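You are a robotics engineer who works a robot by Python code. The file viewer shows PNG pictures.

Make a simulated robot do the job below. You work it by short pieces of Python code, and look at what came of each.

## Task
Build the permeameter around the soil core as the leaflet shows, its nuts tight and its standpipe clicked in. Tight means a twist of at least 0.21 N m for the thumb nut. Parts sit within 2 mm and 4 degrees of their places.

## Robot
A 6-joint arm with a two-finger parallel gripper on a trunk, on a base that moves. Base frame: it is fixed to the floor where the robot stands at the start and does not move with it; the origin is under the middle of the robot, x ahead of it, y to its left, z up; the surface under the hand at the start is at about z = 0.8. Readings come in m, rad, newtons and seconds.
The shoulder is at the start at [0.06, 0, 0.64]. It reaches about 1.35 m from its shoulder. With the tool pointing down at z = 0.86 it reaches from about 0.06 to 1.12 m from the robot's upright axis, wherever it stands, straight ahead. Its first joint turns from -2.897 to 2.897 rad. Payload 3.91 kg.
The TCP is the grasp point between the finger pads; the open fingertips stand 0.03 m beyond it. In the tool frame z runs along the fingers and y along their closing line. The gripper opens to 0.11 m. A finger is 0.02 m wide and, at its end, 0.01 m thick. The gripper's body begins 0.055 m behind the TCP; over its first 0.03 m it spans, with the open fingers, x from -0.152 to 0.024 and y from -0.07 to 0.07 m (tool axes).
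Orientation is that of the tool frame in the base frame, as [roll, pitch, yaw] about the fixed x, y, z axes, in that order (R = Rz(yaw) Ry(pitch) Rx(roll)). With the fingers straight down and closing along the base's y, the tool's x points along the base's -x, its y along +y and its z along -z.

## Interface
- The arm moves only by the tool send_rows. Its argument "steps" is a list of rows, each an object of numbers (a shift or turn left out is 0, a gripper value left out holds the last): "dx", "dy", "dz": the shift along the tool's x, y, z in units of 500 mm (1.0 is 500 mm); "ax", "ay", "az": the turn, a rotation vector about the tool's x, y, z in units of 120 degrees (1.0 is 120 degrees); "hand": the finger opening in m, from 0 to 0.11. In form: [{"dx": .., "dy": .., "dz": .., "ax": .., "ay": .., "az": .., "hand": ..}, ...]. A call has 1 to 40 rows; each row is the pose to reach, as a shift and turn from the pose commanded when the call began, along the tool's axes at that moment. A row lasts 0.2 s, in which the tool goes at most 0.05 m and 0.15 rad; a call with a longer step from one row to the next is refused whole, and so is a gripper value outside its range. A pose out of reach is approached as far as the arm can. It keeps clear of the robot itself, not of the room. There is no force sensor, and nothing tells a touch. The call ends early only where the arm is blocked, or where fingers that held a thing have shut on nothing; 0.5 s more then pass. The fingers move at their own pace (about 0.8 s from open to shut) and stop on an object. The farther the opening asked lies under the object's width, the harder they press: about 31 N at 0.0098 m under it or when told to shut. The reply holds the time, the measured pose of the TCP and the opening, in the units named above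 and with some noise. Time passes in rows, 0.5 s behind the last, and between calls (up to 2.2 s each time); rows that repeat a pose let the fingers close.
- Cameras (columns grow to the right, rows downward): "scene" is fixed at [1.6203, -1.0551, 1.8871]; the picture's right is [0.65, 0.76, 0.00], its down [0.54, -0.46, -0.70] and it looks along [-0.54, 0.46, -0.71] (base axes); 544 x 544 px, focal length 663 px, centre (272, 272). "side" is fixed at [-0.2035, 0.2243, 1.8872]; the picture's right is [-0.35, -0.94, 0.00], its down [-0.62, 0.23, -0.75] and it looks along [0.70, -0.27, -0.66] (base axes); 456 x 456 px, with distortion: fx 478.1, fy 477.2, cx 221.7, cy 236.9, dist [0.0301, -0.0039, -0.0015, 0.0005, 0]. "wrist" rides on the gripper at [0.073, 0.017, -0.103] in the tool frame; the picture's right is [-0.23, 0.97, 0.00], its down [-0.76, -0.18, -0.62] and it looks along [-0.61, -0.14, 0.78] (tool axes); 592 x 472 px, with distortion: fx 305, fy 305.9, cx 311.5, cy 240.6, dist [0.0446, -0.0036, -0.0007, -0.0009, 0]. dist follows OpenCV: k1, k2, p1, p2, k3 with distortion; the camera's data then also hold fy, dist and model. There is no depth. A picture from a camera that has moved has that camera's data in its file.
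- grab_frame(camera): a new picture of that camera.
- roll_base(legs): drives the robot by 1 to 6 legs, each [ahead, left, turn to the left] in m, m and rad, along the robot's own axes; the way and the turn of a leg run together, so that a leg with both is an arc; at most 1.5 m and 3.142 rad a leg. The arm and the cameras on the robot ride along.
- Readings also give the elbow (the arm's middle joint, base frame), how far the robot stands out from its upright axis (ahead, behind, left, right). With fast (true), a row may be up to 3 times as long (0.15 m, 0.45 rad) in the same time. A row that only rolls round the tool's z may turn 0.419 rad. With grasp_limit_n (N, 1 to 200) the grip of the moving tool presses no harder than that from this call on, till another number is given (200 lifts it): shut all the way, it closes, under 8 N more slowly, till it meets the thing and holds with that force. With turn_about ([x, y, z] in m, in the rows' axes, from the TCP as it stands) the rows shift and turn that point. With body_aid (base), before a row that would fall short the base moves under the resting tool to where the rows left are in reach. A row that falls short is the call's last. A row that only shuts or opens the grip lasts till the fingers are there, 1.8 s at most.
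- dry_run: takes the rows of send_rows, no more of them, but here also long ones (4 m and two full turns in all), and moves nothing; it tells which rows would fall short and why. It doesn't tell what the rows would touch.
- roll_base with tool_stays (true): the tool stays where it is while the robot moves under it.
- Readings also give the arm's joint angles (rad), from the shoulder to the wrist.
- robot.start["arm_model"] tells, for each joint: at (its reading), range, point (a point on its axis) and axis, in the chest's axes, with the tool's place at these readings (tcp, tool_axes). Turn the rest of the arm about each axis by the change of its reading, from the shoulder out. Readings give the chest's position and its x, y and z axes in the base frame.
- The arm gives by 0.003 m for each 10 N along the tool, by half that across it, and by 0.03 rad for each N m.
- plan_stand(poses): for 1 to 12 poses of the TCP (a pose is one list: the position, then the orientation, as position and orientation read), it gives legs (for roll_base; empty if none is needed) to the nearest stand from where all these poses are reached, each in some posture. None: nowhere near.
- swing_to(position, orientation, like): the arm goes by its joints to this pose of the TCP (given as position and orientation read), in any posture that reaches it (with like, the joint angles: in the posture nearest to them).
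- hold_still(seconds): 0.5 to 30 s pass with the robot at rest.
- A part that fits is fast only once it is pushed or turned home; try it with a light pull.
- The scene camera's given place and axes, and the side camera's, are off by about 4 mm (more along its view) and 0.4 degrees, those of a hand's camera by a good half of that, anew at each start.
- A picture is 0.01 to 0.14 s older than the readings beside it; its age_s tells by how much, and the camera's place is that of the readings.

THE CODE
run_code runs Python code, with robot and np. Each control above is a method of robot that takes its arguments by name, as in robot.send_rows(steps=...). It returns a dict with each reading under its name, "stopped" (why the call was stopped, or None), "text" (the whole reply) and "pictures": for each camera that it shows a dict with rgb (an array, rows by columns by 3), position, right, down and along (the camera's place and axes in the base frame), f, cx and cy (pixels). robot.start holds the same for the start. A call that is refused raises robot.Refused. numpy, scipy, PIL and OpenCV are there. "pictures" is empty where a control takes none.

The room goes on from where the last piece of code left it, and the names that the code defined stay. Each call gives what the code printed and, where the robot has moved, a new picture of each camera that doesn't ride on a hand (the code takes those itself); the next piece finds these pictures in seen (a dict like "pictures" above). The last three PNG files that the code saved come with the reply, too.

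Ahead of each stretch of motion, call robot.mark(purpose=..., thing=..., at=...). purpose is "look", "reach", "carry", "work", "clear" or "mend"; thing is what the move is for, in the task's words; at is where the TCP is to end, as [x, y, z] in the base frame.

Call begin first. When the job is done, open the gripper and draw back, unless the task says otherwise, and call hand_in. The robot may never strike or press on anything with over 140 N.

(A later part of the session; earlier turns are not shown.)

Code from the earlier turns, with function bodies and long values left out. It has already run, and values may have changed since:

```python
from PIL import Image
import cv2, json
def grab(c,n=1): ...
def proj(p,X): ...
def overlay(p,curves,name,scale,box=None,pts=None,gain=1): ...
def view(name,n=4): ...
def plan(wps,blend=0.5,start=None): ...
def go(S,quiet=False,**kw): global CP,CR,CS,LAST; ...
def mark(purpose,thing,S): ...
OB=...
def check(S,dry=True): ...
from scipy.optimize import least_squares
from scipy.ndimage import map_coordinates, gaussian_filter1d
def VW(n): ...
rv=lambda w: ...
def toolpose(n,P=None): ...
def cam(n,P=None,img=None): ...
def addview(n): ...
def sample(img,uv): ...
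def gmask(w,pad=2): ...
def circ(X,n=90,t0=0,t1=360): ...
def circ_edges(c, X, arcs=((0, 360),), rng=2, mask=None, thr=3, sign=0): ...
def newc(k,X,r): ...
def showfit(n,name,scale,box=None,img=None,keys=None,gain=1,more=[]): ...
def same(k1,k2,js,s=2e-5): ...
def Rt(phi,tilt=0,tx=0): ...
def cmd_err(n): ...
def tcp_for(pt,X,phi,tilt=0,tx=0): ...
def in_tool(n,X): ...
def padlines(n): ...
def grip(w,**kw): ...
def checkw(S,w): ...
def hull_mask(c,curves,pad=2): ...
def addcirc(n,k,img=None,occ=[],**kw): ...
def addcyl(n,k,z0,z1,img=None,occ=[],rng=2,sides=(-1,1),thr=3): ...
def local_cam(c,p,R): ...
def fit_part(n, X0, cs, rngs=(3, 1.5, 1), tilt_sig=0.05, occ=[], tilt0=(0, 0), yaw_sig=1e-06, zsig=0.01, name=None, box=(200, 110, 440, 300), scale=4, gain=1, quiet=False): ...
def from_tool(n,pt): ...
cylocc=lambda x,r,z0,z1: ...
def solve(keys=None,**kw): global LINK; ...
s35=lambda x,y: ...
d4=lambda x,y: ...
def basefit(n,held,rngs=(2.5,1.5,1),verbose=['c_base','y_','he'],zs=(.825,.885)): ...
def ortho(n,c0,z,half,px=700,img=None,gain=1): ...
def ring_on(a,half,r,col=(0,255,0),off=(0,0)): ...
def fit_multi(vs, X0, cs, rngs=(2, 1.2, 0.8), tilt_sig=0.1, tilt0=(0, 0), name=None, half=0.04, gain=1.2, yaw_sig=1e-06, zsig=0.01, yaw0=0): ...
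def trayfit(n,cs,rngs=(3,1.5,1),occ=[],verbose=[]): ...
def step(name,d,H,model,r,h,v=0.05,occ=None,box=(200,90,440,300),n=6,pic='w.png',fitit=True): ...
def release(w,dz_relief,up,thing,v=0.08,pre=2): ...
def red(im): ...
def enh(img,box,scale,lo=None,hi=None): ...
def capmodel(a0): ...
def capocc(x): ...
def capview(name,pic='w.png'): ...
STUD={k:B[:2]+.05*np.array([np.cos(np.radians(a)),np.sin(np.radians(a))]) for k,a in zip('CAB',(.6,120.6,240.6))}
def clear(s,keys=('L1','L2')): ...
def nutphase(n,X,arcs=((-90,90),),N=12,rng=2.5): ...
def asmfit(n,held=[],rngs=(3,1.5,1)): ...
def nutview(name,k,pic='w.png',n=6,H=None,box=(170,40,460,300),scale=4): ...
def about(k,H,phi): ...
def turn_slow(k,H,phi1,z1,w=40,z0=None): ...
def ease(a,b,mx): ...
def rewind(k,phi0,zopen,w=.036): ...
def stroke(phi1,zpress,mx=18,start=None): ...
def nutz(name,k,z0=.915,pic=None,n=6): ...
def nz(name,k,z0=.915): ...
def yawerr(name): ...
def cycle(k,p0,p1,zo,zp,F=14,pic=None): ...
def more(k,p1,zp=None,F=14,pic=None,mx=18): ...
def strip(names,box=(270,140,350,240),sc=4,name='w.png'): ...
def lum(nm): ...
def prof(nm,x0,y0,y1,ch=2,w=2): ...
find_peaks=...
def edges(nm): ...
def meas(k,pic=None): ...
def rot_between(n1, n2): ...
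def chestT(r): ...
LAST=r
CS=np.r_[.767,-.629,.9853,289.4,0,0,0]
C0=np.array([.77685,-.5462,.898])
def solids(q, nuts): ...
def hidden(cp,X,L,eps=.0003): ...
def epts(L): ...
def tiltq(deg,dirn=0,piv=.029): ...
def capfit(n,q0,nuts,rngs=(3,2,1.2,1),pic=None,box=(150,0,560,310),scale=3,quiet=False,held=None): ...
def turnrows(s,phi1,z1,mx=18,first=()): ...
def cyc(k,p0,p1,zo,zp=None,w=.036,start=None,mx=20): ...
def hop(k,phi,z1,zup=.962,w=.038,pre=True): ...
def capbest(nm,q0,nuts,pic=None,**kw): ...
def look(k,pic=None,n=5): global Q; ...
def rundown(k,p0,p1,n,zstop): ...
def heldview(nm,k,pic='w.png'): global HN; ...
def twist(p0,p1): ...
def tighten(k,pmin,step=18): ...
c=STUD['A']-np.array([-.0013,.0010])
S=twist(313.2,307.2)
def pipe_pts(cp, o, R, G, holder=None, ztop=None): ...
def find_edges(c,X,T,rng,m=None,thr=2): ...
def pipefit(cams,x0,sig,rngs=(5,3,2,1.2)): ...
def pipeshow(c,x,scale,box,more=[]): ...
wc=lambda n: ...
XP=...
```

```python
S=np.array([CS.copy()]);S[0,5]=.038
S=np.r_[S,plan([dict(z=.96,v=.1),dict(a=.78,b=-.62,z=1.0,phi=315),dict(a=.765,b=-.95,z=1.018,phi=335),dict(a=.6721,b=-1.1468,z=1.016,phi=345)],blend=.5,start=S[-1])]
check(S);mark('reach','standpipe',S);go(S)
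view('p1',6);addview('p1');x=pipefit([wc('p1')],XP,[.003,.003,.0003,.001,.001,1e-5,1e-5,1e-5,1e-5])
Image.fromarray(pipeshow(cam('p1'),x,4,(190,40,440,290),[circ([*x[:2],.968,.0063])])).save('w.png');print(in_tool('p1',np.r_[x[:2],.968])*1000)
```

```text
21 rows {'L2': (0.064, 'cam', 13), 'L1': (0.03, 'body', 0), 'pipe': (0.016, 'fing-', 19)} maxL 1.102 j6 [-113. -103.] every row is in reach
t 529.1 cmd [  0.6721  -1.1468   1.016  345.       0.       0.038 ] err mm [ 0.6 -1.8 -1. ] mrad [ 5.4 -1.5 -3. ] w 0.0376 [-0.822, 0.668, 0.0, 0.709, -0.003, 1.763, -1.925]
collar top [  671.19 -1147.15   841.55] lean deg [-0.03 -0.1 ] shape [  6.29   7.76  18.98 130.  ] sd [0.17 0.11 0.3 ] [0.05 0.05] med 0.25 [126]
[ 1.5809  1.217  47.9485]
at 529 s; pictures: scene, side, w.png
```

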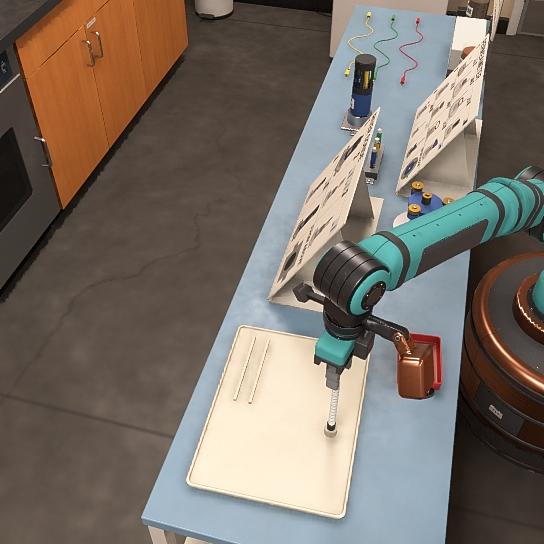

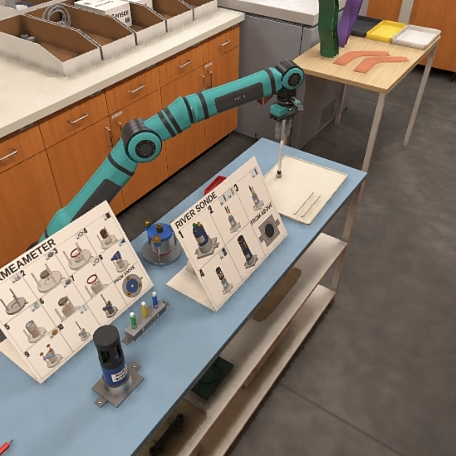

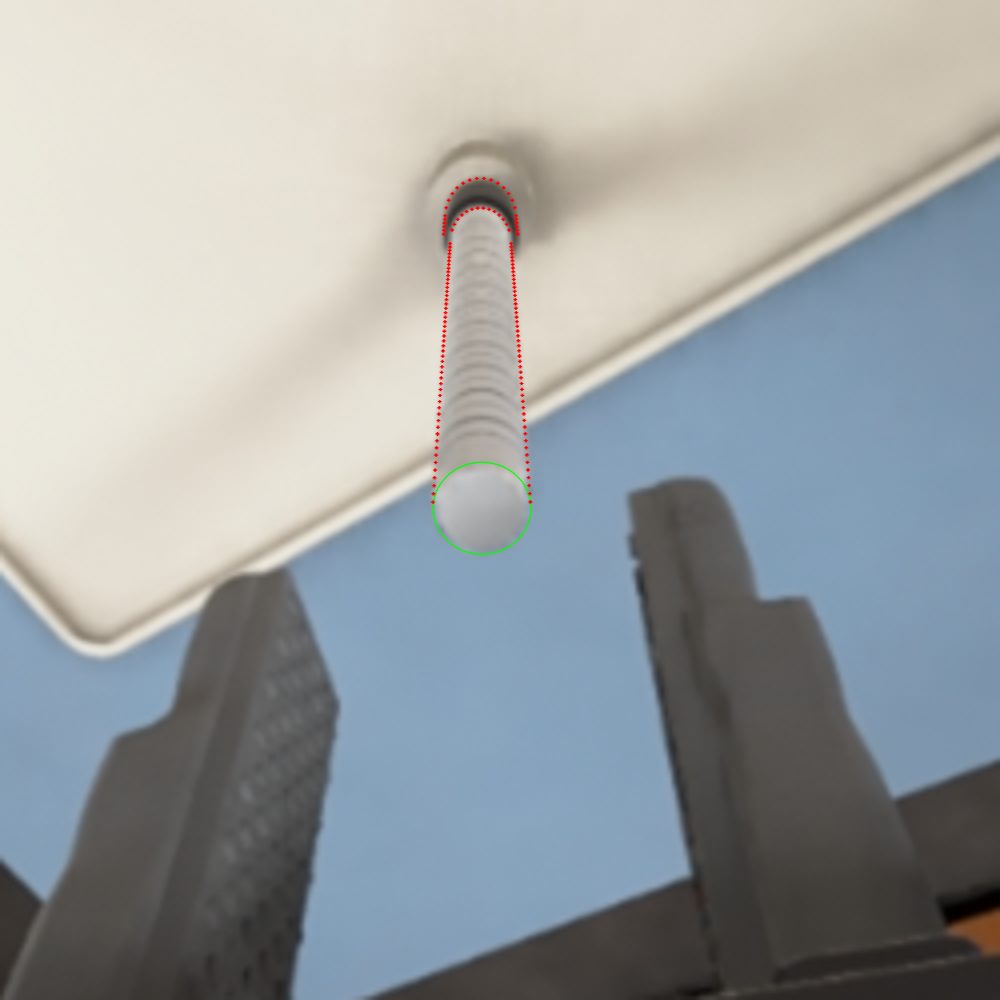

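```python
S=plan([dict(a=.6719,b=-1.1472,z=.927,hand=.026,v=.09)],blend=.4);mark('reach','standpipe',S);go(S)
view('p2',6);addview('p2');x=pipefit([wc('p2')],XP,[.003,.003,.0003,.005,.005,1e-5,1e-5,1e-5,1e-5])
Image.fromarray(pipeshow(cam('p2'),x,3.5,(170,50,450,330),[circ([*x[:2],.968,.0063])])).save('w.png');print(in_tool('p2',np.r_[x[:2],.928])*1000,in_tool('p2',np.r_[x[:2],.82])*1000)
```

```text
t 531.0 cmd [  0.6719  -1.1472   0.927  345.       0.       0.026 ] err mm [-1.7  0.5  1.6] mrad [-0.6  0.2 -5. ] w 0.0266 [-0.82, 0.621, 0.0, 0.955, -0.003, 1.56, -1.927]
collar top [  671.32 -1147.24   841.54] lean deg [-0.05 -0.16] shape [  6.29   7.76  18.98 130.  ] sd [0.17 0.11 0.3 ] [0.11 0.17] med 0.11 [133]
[-0.2642 -0.455   0.2203] [ -0.3793  -0.461  108.2202]
at 531 s; pictures: scene, side, w.png
```

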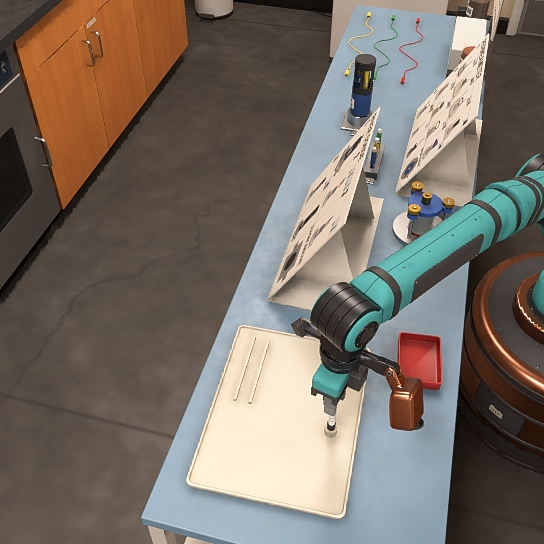

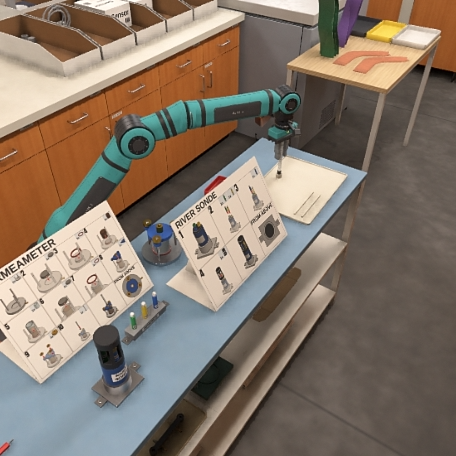

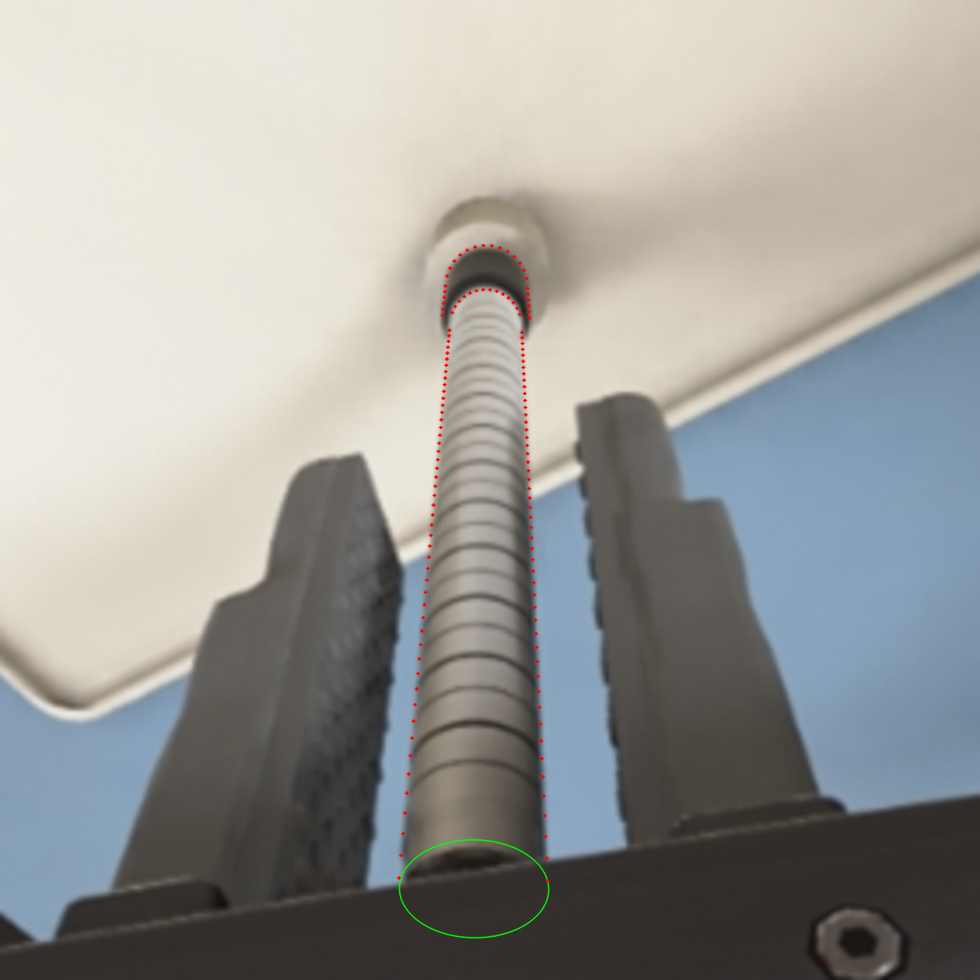

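```python
s=CS.copy();s[5]=0;S=np.r_[[s,s],plan([dict(z=.945,v=.03),dict(z=.965,v=.06)],blend=.3,start=s)];mark('carry','standpipe',S);go(S,grasp_limit_n=24)
HP=np.array([-.0003,-.0002,.0867])
def pipetool(nm,n=8):
    view(nm,n);addview(nm);o=from_tool(nm,HP);zt=-toolpose(nm)[1][:,2]
    x=pipefit([wc(nm)],np.r_[o,-zt[1],zt[0],XP[5:]],[.003,.003,.0003,.01,.01,1e-5,1e-5,1e-5,1e-5],rngs=(3,2,1.2))
    R=rv([x[3],x[4],0]);print('in tool: collar top',np.round(in_tool(nm,x[:3])*1000,2),'at pads',np.round(in_tool(nm,x[:3]+R@[0,0,.0867])*1000,2),'tip',np.round(in_tool(nm,x[:3]+R@[0,0,-.032])*1000,2));return x
x=pipetool('p3');g=grab('scene',10);g2=grab('side',10)
Image.fromarray(np.hstack([pipeshow(cam('p3'),x,4,(260,70,360,270)),pipeshow(cam('S',img=g),x,10,(305,370,355,450)),overlay(cam('S',img=g),[],None,10,(305,370,355,450)),overlay(cam('D',img=g2),[],None,16,(267,135,292,185))])).save('w.png')
```

```text
t 533.8 cmd [  0.6719  -1.1472   0.965  345.       0.       0.    ] err mm [-2.3  0.7  0.7] mrad [ 4.7 -0.2 -3. ] w 0.0111 [-0.82, 0.637, 0.0, 0.859, -0.003, 1.646, -1.929]
collar top [  669.77 -1146.54   878.55] lean deg [-0.08 -0.47] shape [  6.29   7.76  18.98 130.  ] sd [0.19 0.13 0.3 ] [0.31 0.43] med 0.23 [68]
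in tool: collar top [-0.33 -0.29 86.75] at pads [0.56 0.03 0.05] tip [ -0.66  -0.4  118.74]
at 534 s; pictures: scene, side, w.png
```

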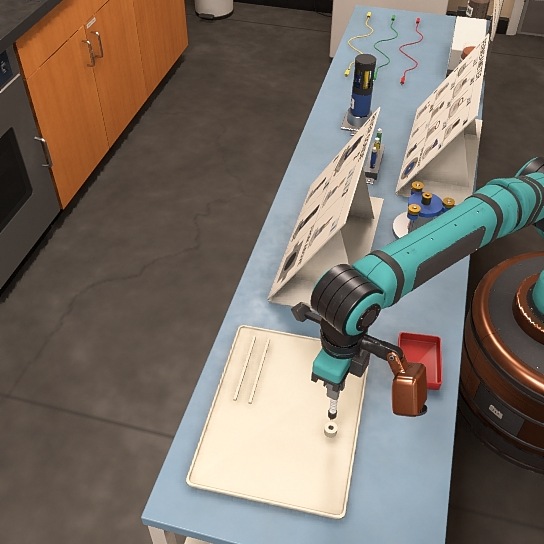

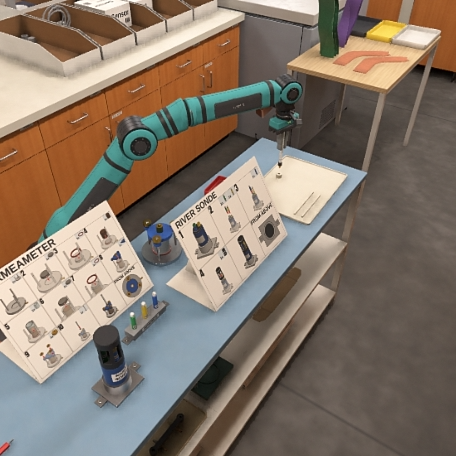

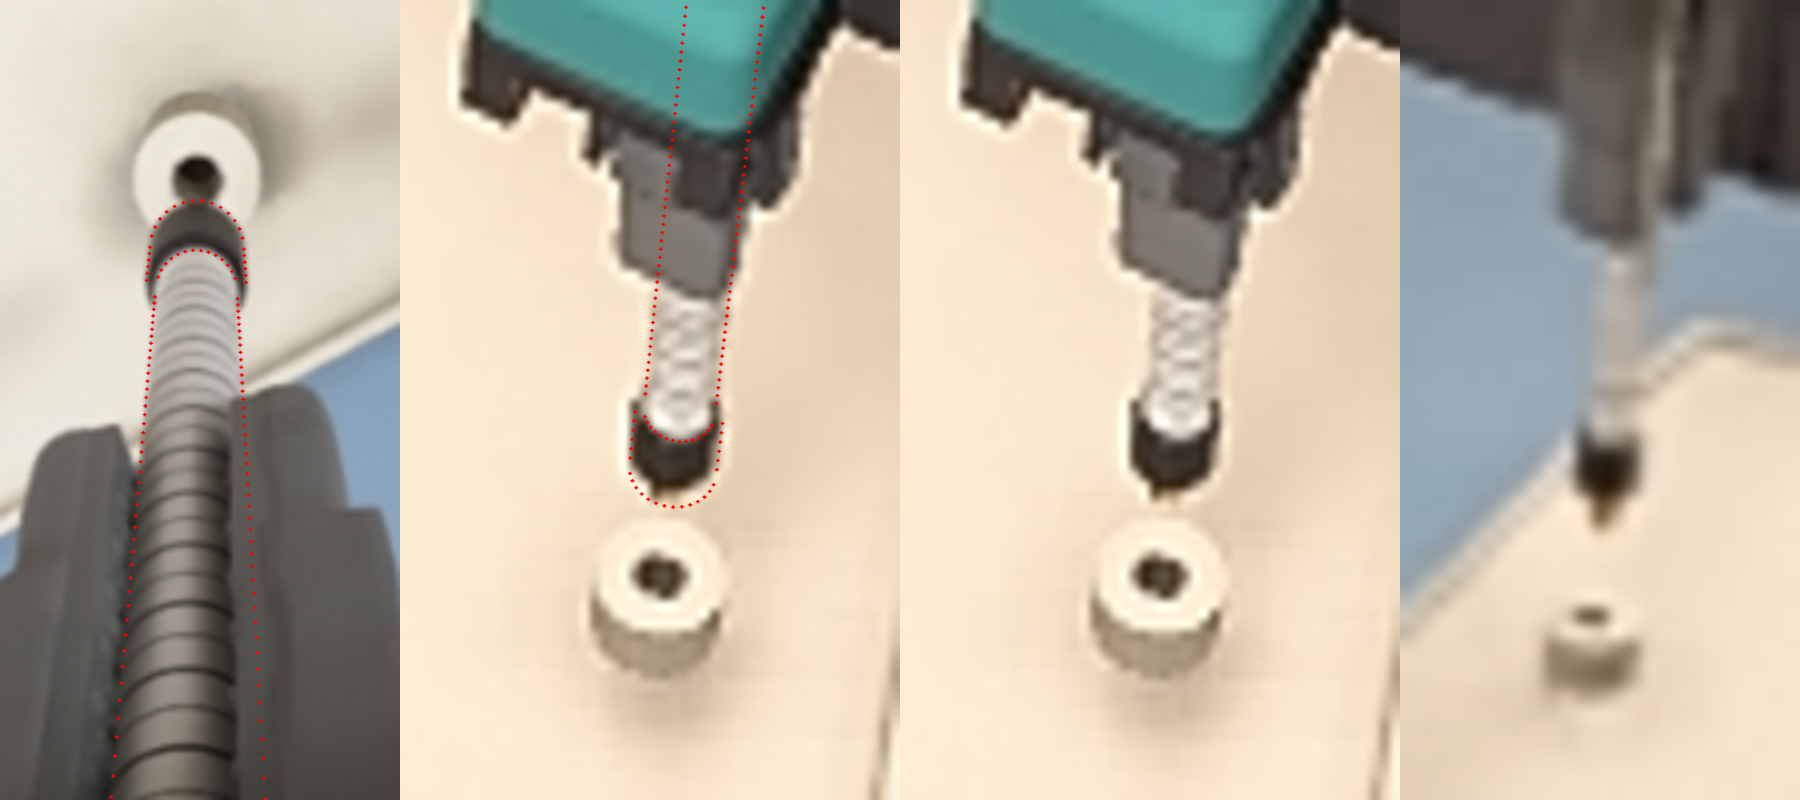

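```python
SOCK=np.array([.7765,-.5463,.9198]);OFF=np.array([-.0011,.0009]);TIP=np.array([-.0005,-.00035,.1195])
t=SOCK[:2]-OFF-(Rt(345)@[*TIP[:2],0])[:2]
S=plan([dict(a=.69,b=-1.11,z=.995,v=.15),dict(a=.775,b=-.93,z=1.05),dict(a=t[0],b=t[1],z=1.062),dict(z=1.0435,v=.04)],blend=.5)
OBp=OB.pop('pipe',None);checkw(S,.012);mark('carry','standpipe',S);go(S)
def pipeview(nm,pic='w.png'):
    global XH
    view(nm,8);q,N,_=capbest(nm,tiltq(0),dict(A=.9115,B=.9115,C=.9115));so=C0+q[:3]+rv(q[3:])@[0,0,.0219]
    o=from_tool(nm,HP);zt=-toolpose(nm)[1][:,2]
    x=pipefit([wc(nm)],np.r_[o,-zt[1],zt[0],XP[5:]],[.003,.003,.0003,.01,.01,1e-5,1e-5,1e-5,1e-5],rngs=(3,2,1.2));XH=x
    tip=x[:3]+rv([x[3],x[4],0])@[0,0,-.0328];print('socket',np.round(so*1000,2),'tip-socket',np.round((tip-so)*1000,2),'by grip',np.round((from_tool(nm,TIP)-so)*1000,2),'collar in tool',np.round(in_tool(nm,x[:3])*1000,2))
    g=grab('scene',10);g2=grab('side',10);VW(nm)['S']=g;VW(nm)['D']=g2;cs=[circ([*so,.0109])]
    Image.fromarray(np.hstack([pipeshow(cam(nm),x,5,(250,60,370,220),cs),overlay(cam('S',img=g),[],None,10,(402,150,452,230)),overlay(cam('D',img=g2),[],None,12.5,(140,195,180,259))])).save(pic)
    return tip-so
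pipeview('p4')
```

```text
20 rows {'L2': (0.085, 'cam', 19), 'L1': (0.088, 'body', 19)} maxL 1.071 j6 [-145. -111.] every row is in reach
t 538.8 cmd [  0.7772  -0.5467   1.0435 345.       0.       0.    ] err mm [-2.2  0.3  2.9] mrad [ 2.8  0.3 -5. ] w 0.0111 [-0.22, -0.213, 0.0, 1.826, -0.003, 1.529, -2.527]
p4 cap shift [-0.3 -0.2 -0.4] tilt deg [ 0.  -0.3 -0. ] ears {'A': 897.5, 'B': 897.4, 'C': 897.8} nuts {'A': 911.11, 'B': 910.97, 'C': 911.68} fit 0.82/567 cmd err [-2.5  1.2  3.1] [ 3.5 -0.4 -5.4]
collar top [ 774.87 -545.37  959.93] lean deg [ 0.01 -0.65] shape [  6.29   7.76  18.98 130.  ] sd [0.16 0.12 0.3 ] [0.32 0.41] med 0.24 [68]
socket [ 776.46 -546.37  919.47] tip-socket [-1.21  1.01  7.66] by grip [-1.26  0.83  7.65] collar in tool [-0.13 -0.16 86.69]
at 539 s; pictures: scene, side, w.png
```

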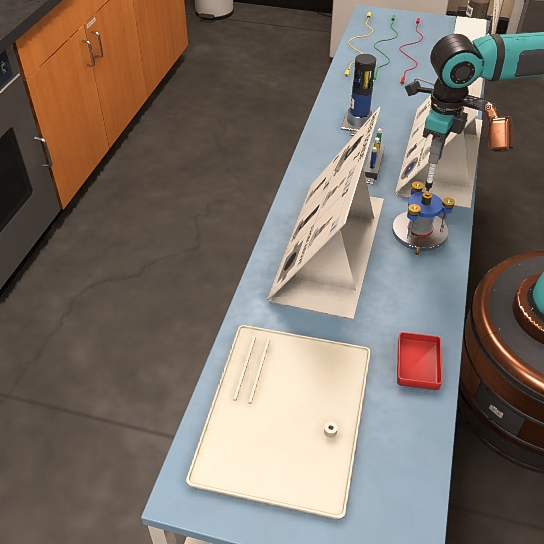

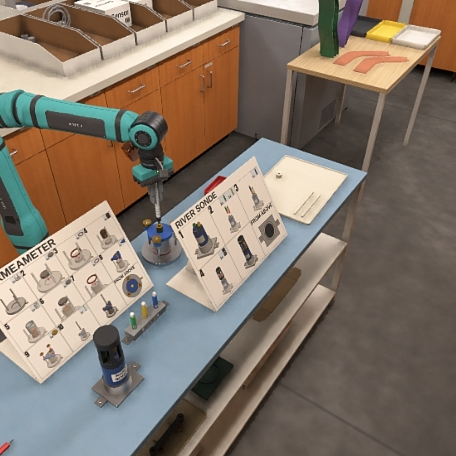

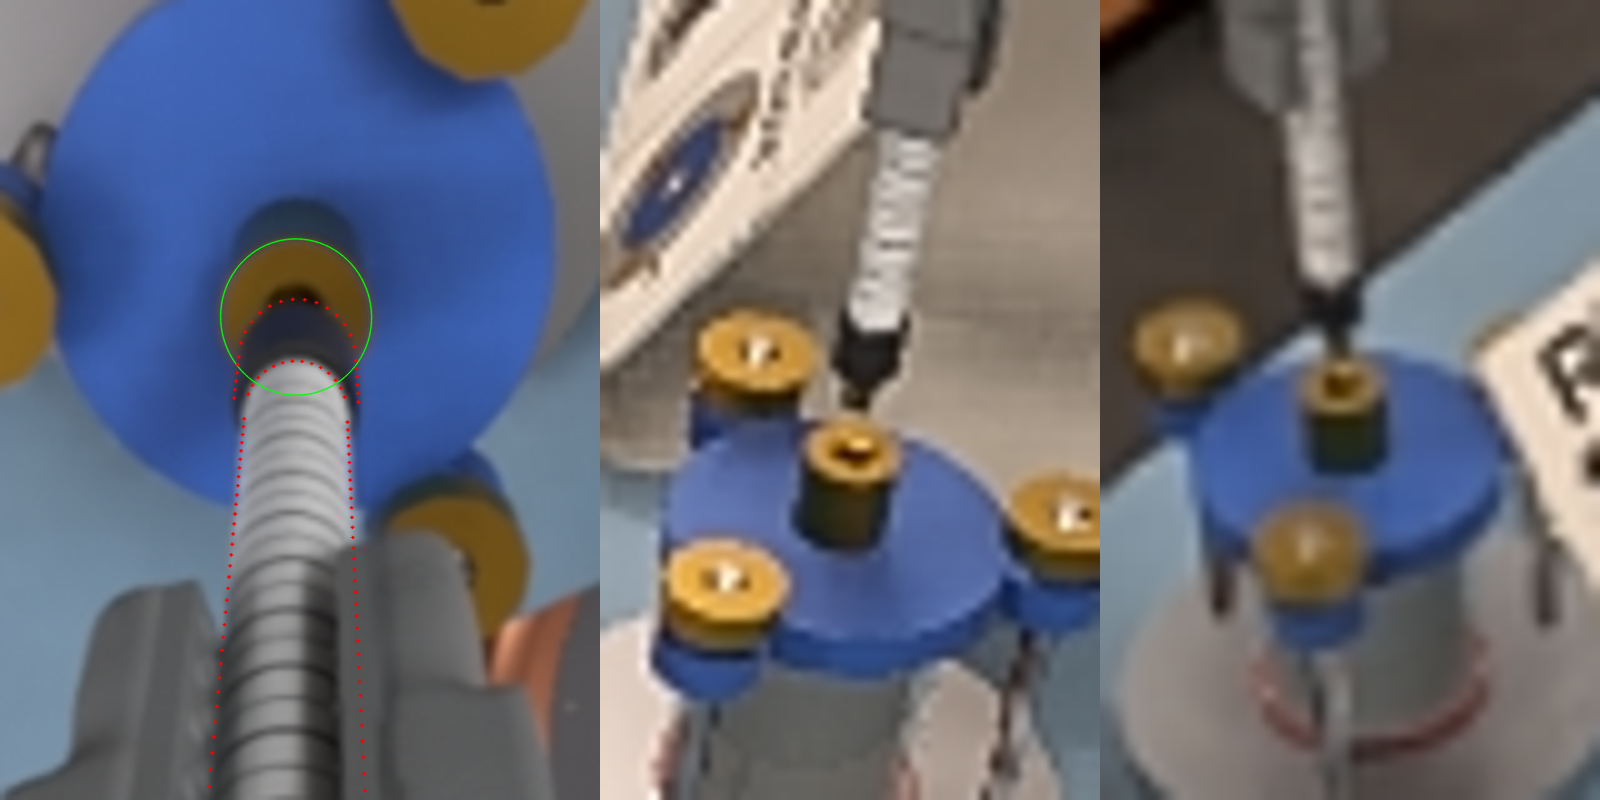

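```python
S=plan([dict(a=CS[0]+.0011,b=CS[1]-.0007,z=1.040,v=.02),dict(z=1.032,v=.02)],blend=.3);mark('carry','standpipe',S);go(S);pipeview('p5')
```

```text
t 540.3 cmd [  0.7783  -0.5474   1.032  345.       0.       0.    ] err mm [-0.5  0.8  3.5] mrad [ 2.8  0.3 -3. ] w 0.0111 [-0.223, -0.216, 0.0, 1.848, -0.003, 1.51, -2.524]
p5 cap shift [-0.2 -0.1 -0.7] tilt deg [ 0.1 -0.1  0.1] ears {'A': 897.3, 'B': 897.2, 'C': 897.4} nuts {'A': 911.39, 'B': 910.64, 'C': 911.28} fit 0.80/548 cmd err [-1.4  0.8  3.2] [ 2.6 -0.  -4.6]
collar top [ 776.86 -546.47  948.54] lean deg [ 0.17 -0.24] shape [  6.29   7.76  18.98 130.  ] sd [0.16 0.12 0.3 ] [0.32 0.43] med 0.22 [71]
socket [ 776.57 -546.37  919.2 ] tip-socket [ 0.42 -0.   -3.46] by grip [ 0.75 -0.4  -3.49] collar in tool [ 0.04 -0.1  86.66]
at 540 s; pictures: scene, side, w.png
```

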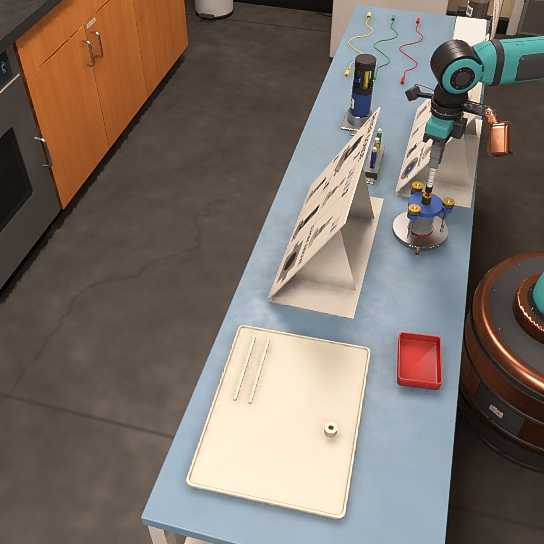

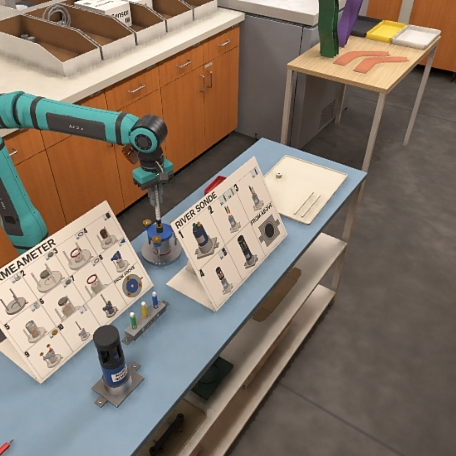

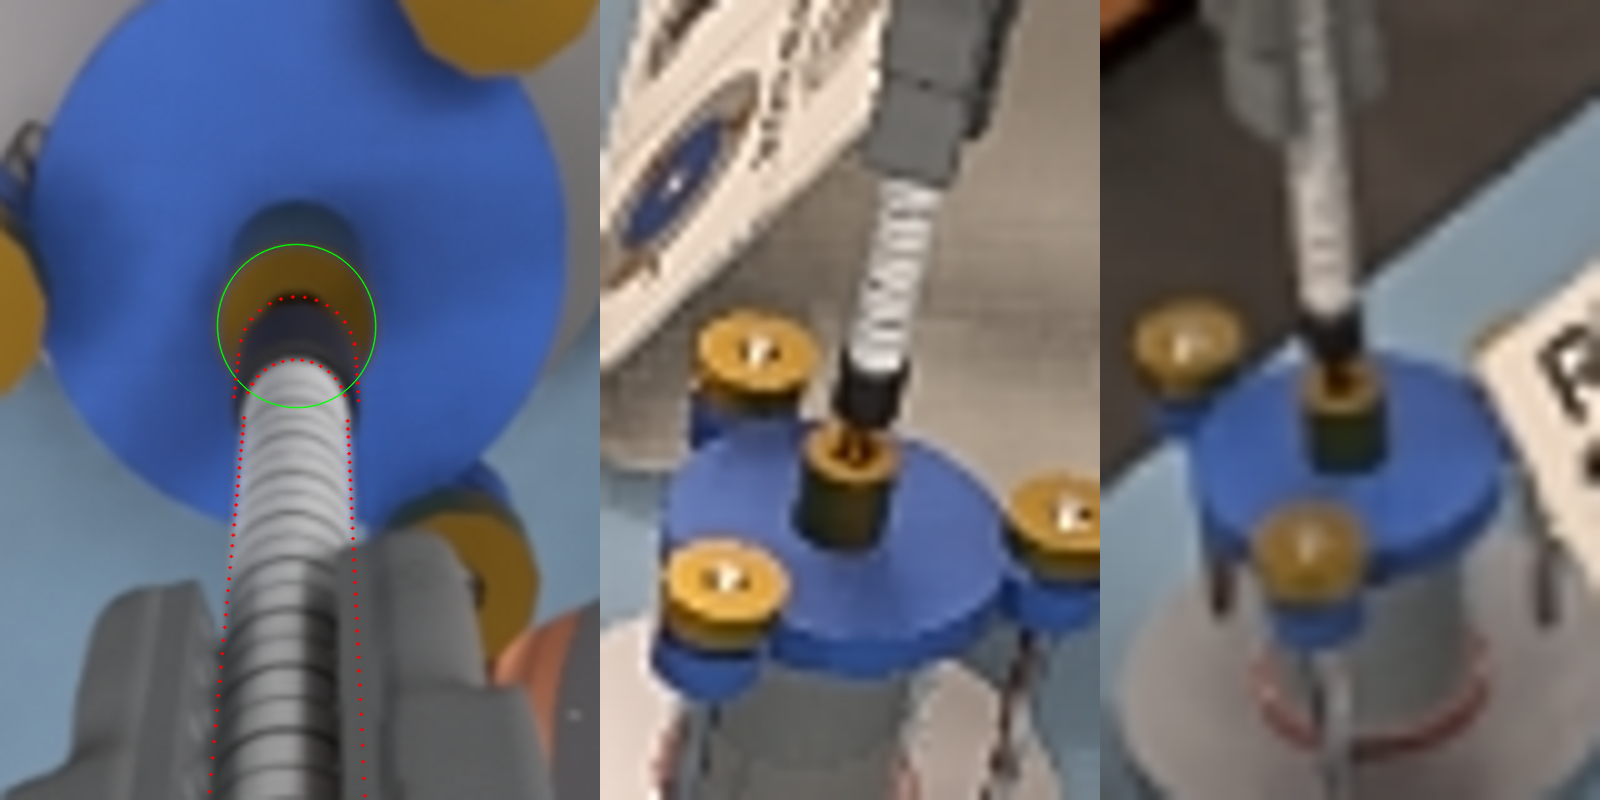

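```python
S=plan([dict(a=CS[0]-.0003,z=1.0172,v=.015)],blend=.3);mark('work','standpipe',S);go(S,grasp_limit_n=200);pipeview('p6')
def marks(nm):
    ys,pf=prof(nm,308,125,292,ch=1,w=1.5);pk,_=find_peaks(-pf,prominence=6);return np.round(ys[pk],1)
for nm in('p4','p5','p6'):print(nm,marks(nm)[-9:])
```

```text
t 541.9 cmd [  0.778   -0.5474   1.0172 345.       0.       0.    ] err mm [-1.5  1.4  6.6] mrad [ 3.   1.3 -4. ] w 0.0111 [-0.223, -0.216, 0.0, 1.869, -0.002, 1.485, -2.524]
p6 cap shift [-0.3 -0.1 -0.1] tilt deg [ 0.1 -0.   0. ] ears {'A': 897.9, 'B': 897.8, 'C': 897.9} nuts {'A': 911.46, 'B': 910.92, 'C': 911.37} fit 0.82/524 cmd err [-1.4  1.1  6.8] [ 1.8  0.9 -5.3]
collar top [ 776.56 -546.39  937.33] lean deg [-0.18 -0.64] shape [  6.29   7.76  18.98 130.  ] sd [0.16 0.12 0.3 ] [0.31 0.42] med 0.23 [68]
socket [ 776.5  -546.38  919.76] tip-socket [  0.43  -0.12 -15.23] by grip [  0.38  -0.2  -15.25] collar in tool [-0.1  -0.21 86.68]
p4 [199.  205.5 212.9 220.1 228.2 236.9 246.1 256.4 267.4]
p5 [199.  205.5 212.9 220.1 228.2 236.9 246.1 256.4 267.4]
p6 [199.  205.5 212.9 220.1 228.2 236.9 246.1 256.4 267.4]
at 542 s; pictures: scene, side, w.png
```

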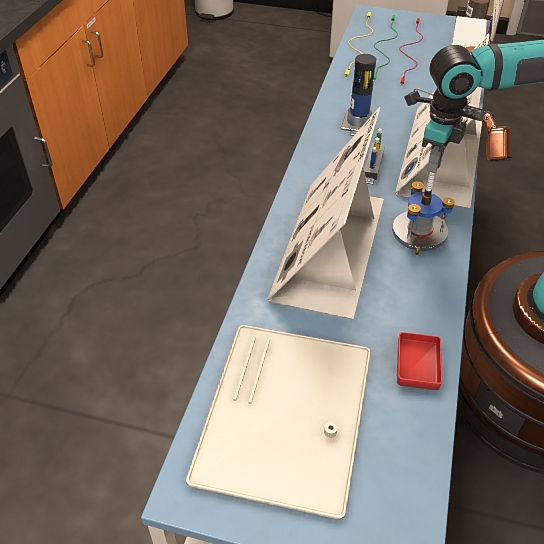

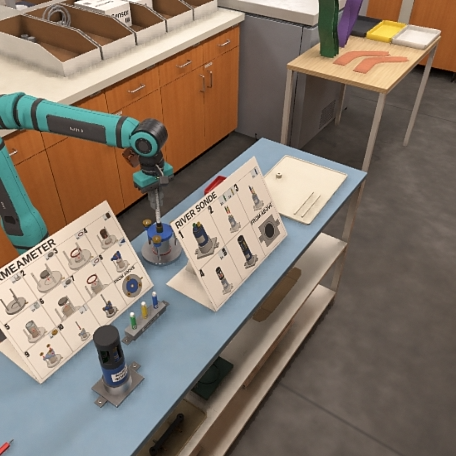

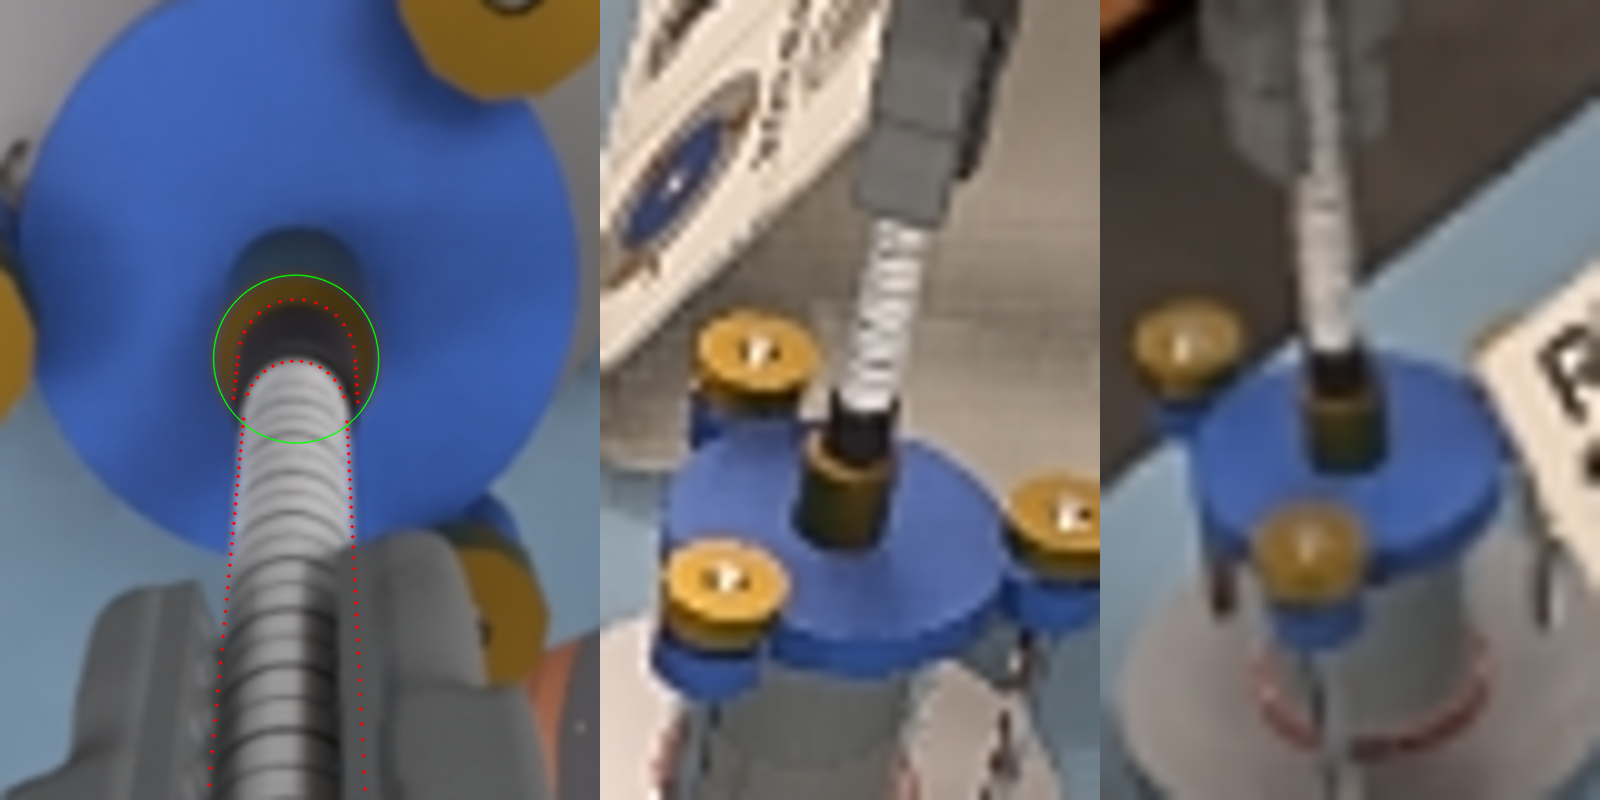

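```python
S=plan([dict(z=1.012,v=.012)],blend=.3);go(S);pipeview('p7');print(marks('p7')[-9:],LAST['position'][2],VW('p6')['pos'][2])
```

```text
t 542.9 cmd [  0.778   -0.5474   1.012  345.       0.       0.    ] err mm [-1.5  1.5 11.8] mrad [ 0.6 -0.2 -4. ] w 0.0111 [-0.222, -0.215, 0.0, 1.869, -0.002, 1.487, -2.525]
p7 cap shift [-0.4 -0.1 -0.2] tilt deg [ 0.1 -0.   0. ] ears {'A': 897.9, 'B': 897.8, 'C': 897.9} nuts {'A': 911.4, 'B': 910.92, 'C': 911.34} fit 0.83/525 cmd err [-1.5  1.3 12.1] [ 0.2  0.7 -5.3]
collar top [ 776.5  -546.34  937.38] lean deg [-0.29 -0.65] shape [  6.29   7.76  18.98 130.  ] sd [0.16 0.12 0.3 ] [0.31 0.42] med 0.22 [69]
socket [ 776.46 -546.37  919.75] tip-socket [  0.41  -0.13 -15.17] by grip [  0.36  -0.21 -15.19] collar in tool [-0.1  -0.2  86.68]
[199.  205.5 212.9 220.1 228.2 236.9 246.1 256.4 267.4] 1.0238 1.0238
at 543 s; pictures: scene, side, w.png
```

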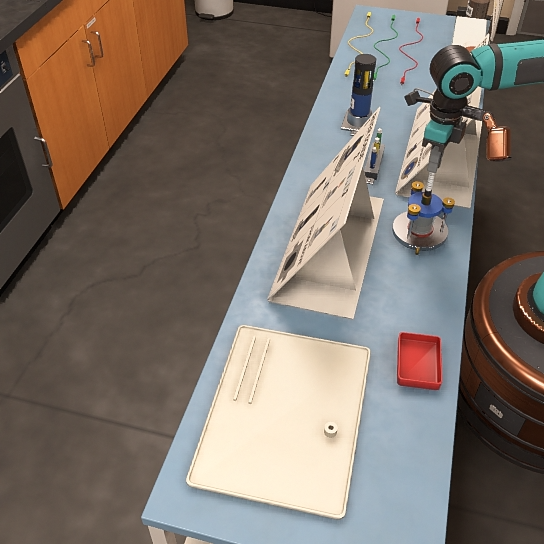

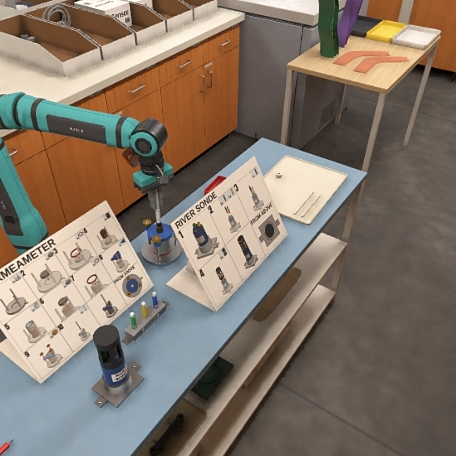

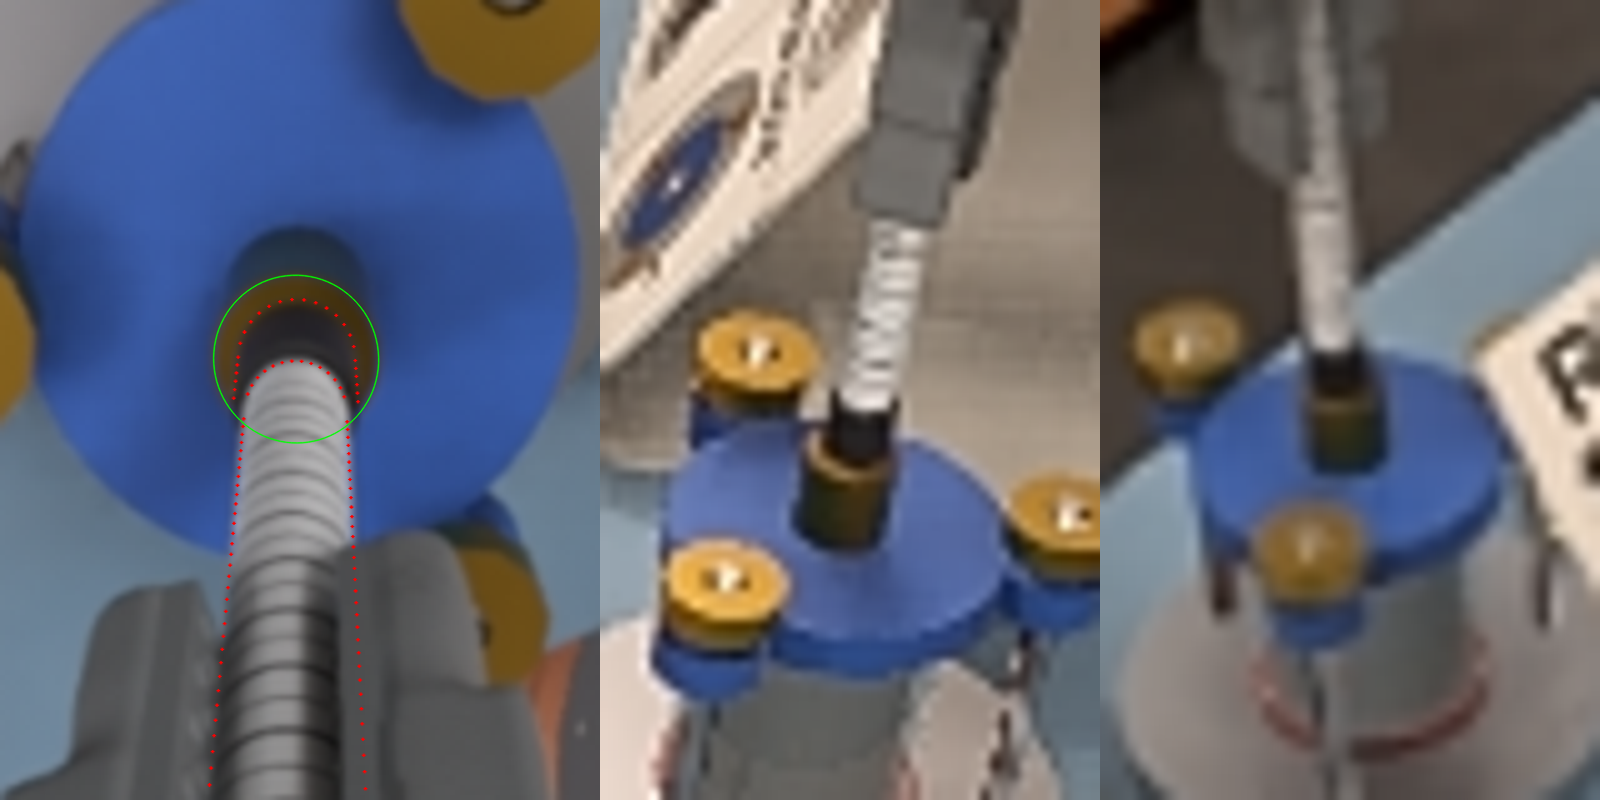

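```python
S=plan([dict(z=1.0236,v=.02)],blend=.3);mark('work','standpipe',S);go(S);pipeview('p8');print(marks('p8')[-9:],LAST['position'][2])
for nm in('p6','p7','p8'):
    ys,pf=prof(nm,309,95,135,ch=0,w=2);g=np.gradient(pf);pk,_=find_peaks(np.abs(g),height=.6,distance=12);print(nm,[(round(float(ys[i]),1),int(g[i]*10)) for i in pk],VW(nm)['img']['position'][2])
```

```text
t 544.0 cmd [  0.778   -0.5474   1.0236 345.       0.       0.    ] err mm [-1.7  1.4  0.2] mrad [ 2.5 -0.7 -4. ] w 0.0111 [-0.222, -0.216, 0.0, 1.869, -0.002, 1.487, -2.525]
p8 cap shift [-0.3 -0.1 -0.2] tilt deg [ 0.1 -0.  -0. ] ears {'A': 897.8, 'B': 897.7, 'C': 897.8} nuts {'A': 911.38, 'B': 910.86, 'C': 911.25} fit 0.81/528 cmd err [-1.6  1.1  0.4] [ 1.2 -0.9 -5.1]
collar top [ 776.53 -546.4   937.29] lean deg [-0.18 -0.78] shape [  6.29   7.76  18.98 130.  ] sd [0.16 0.12 0.3 ] [0.31 0.42] med 0.22 [68]
socket [ 776.49 -546.37  919.68] tip-socket [  0.49  -0.13 -15.19] by grip [  0.4   -0.26 -15.22] collar in tool [-0.11 -0.18 86.67]
[199.  205.5 212.9 220.1 228.2 236.9 246.1 256.4 267.4] 1.0238
p6 [(104.8, -11), (114.3, 16), (120.3, -18), (127.5, 7), (131.5, 64)] 1.1272
p7 [(104.7, -11), (114.4, 15), (120.3, -17), (127.5, 7), (131.5, 61)] 1.1271000000000002
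p8 [(104.6, -11), (114.4, 15), (120.3, -19), (127.5, 9), (131.5, 60)] 1.1271000000000002
at 544 s; pictures: scene, side, w.png
```

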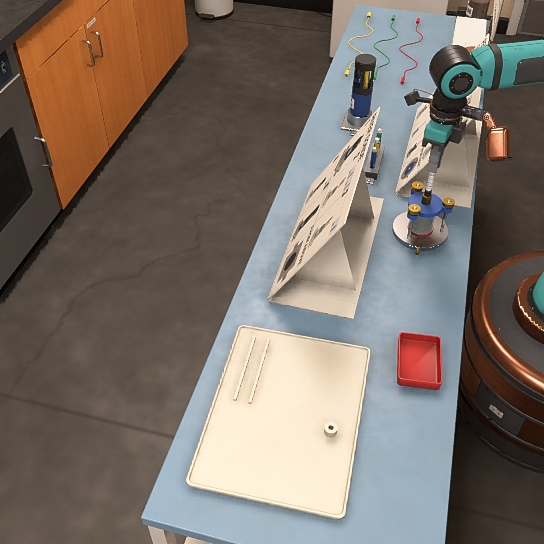

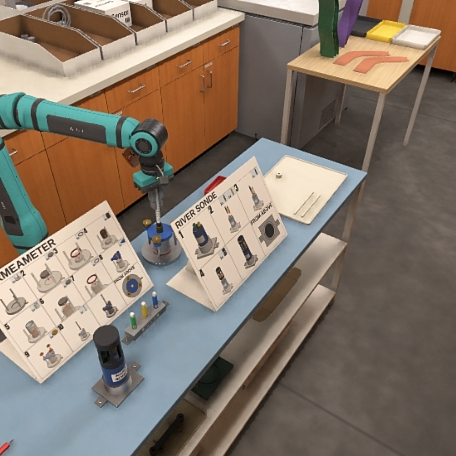

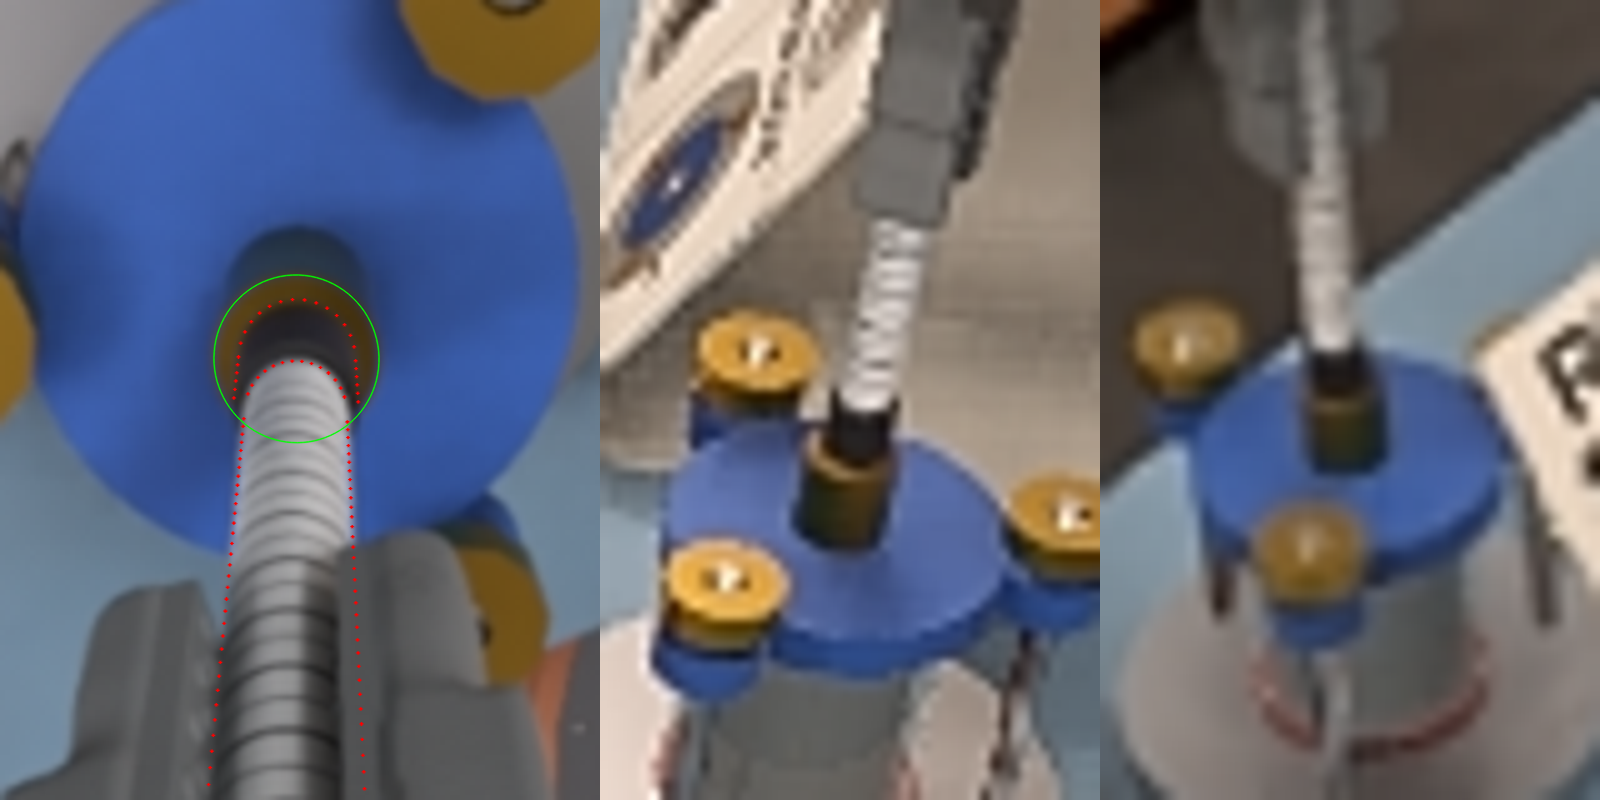

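```python
S=np.array([CS.copy()]);S[0,5]=.04;mark('clear','standpipe',S);go(S);print(LAST['position'][2])
view('p9',8);q,N,_=capbest('p9',tiltq(0),dict(A=.9115,B=.9115,C=.9115))
x=pipefit([wc('p9')],np.r_[XH[:3],0,0,XP[5:]],[.003,.003,.0003,.02,.02,1e-5,1e-5,1e-5,1e-5],rngs=(3,2,1.2));print(marks('p9')[-9:])
Image.fromarray(pipeshow(cam('p9'),x,3.5,(170,20,450,300))).save('w.png')
```

```text
t 544.6 cmd [  0.778   -0.5474   1.0236 345.       0.       0.04  ] err mm [-1.1  0.2  2.2] mrad [ 2.5 -0.7 -4. ] w 0.04 [-0.222, -0.216, 0.0, 1.864, -0.002, 1.492, -2.525]
1.0258
p9 cap shift [-0.4 -0.2 -0.3] tilt deg [ 0.2 -0.  -0. ] ears {'A': 897.8, 'B': 897.5, 'C': 897.7} nuts {'A': 911.37, 'B': 910.77, 'C': 911.54} fit 0.81/579 cmd err [-1.6  0.8  2.4] [ 2.1 -0.9 -5.7]
collar top [ 776.65 -546.51  937.28] lean deg [-0.13 -0.35] shape [  6.29   7.76  18.98 130.  ] sd [0.16 0.11 0.3 ] [0.17 0.28] med 0.24 [121]
[196.4 202.9 209.8 217.2 224.9 233.2 242.1 252.3 262.9]
at 545 s; pictures: scene, side, w.png
```

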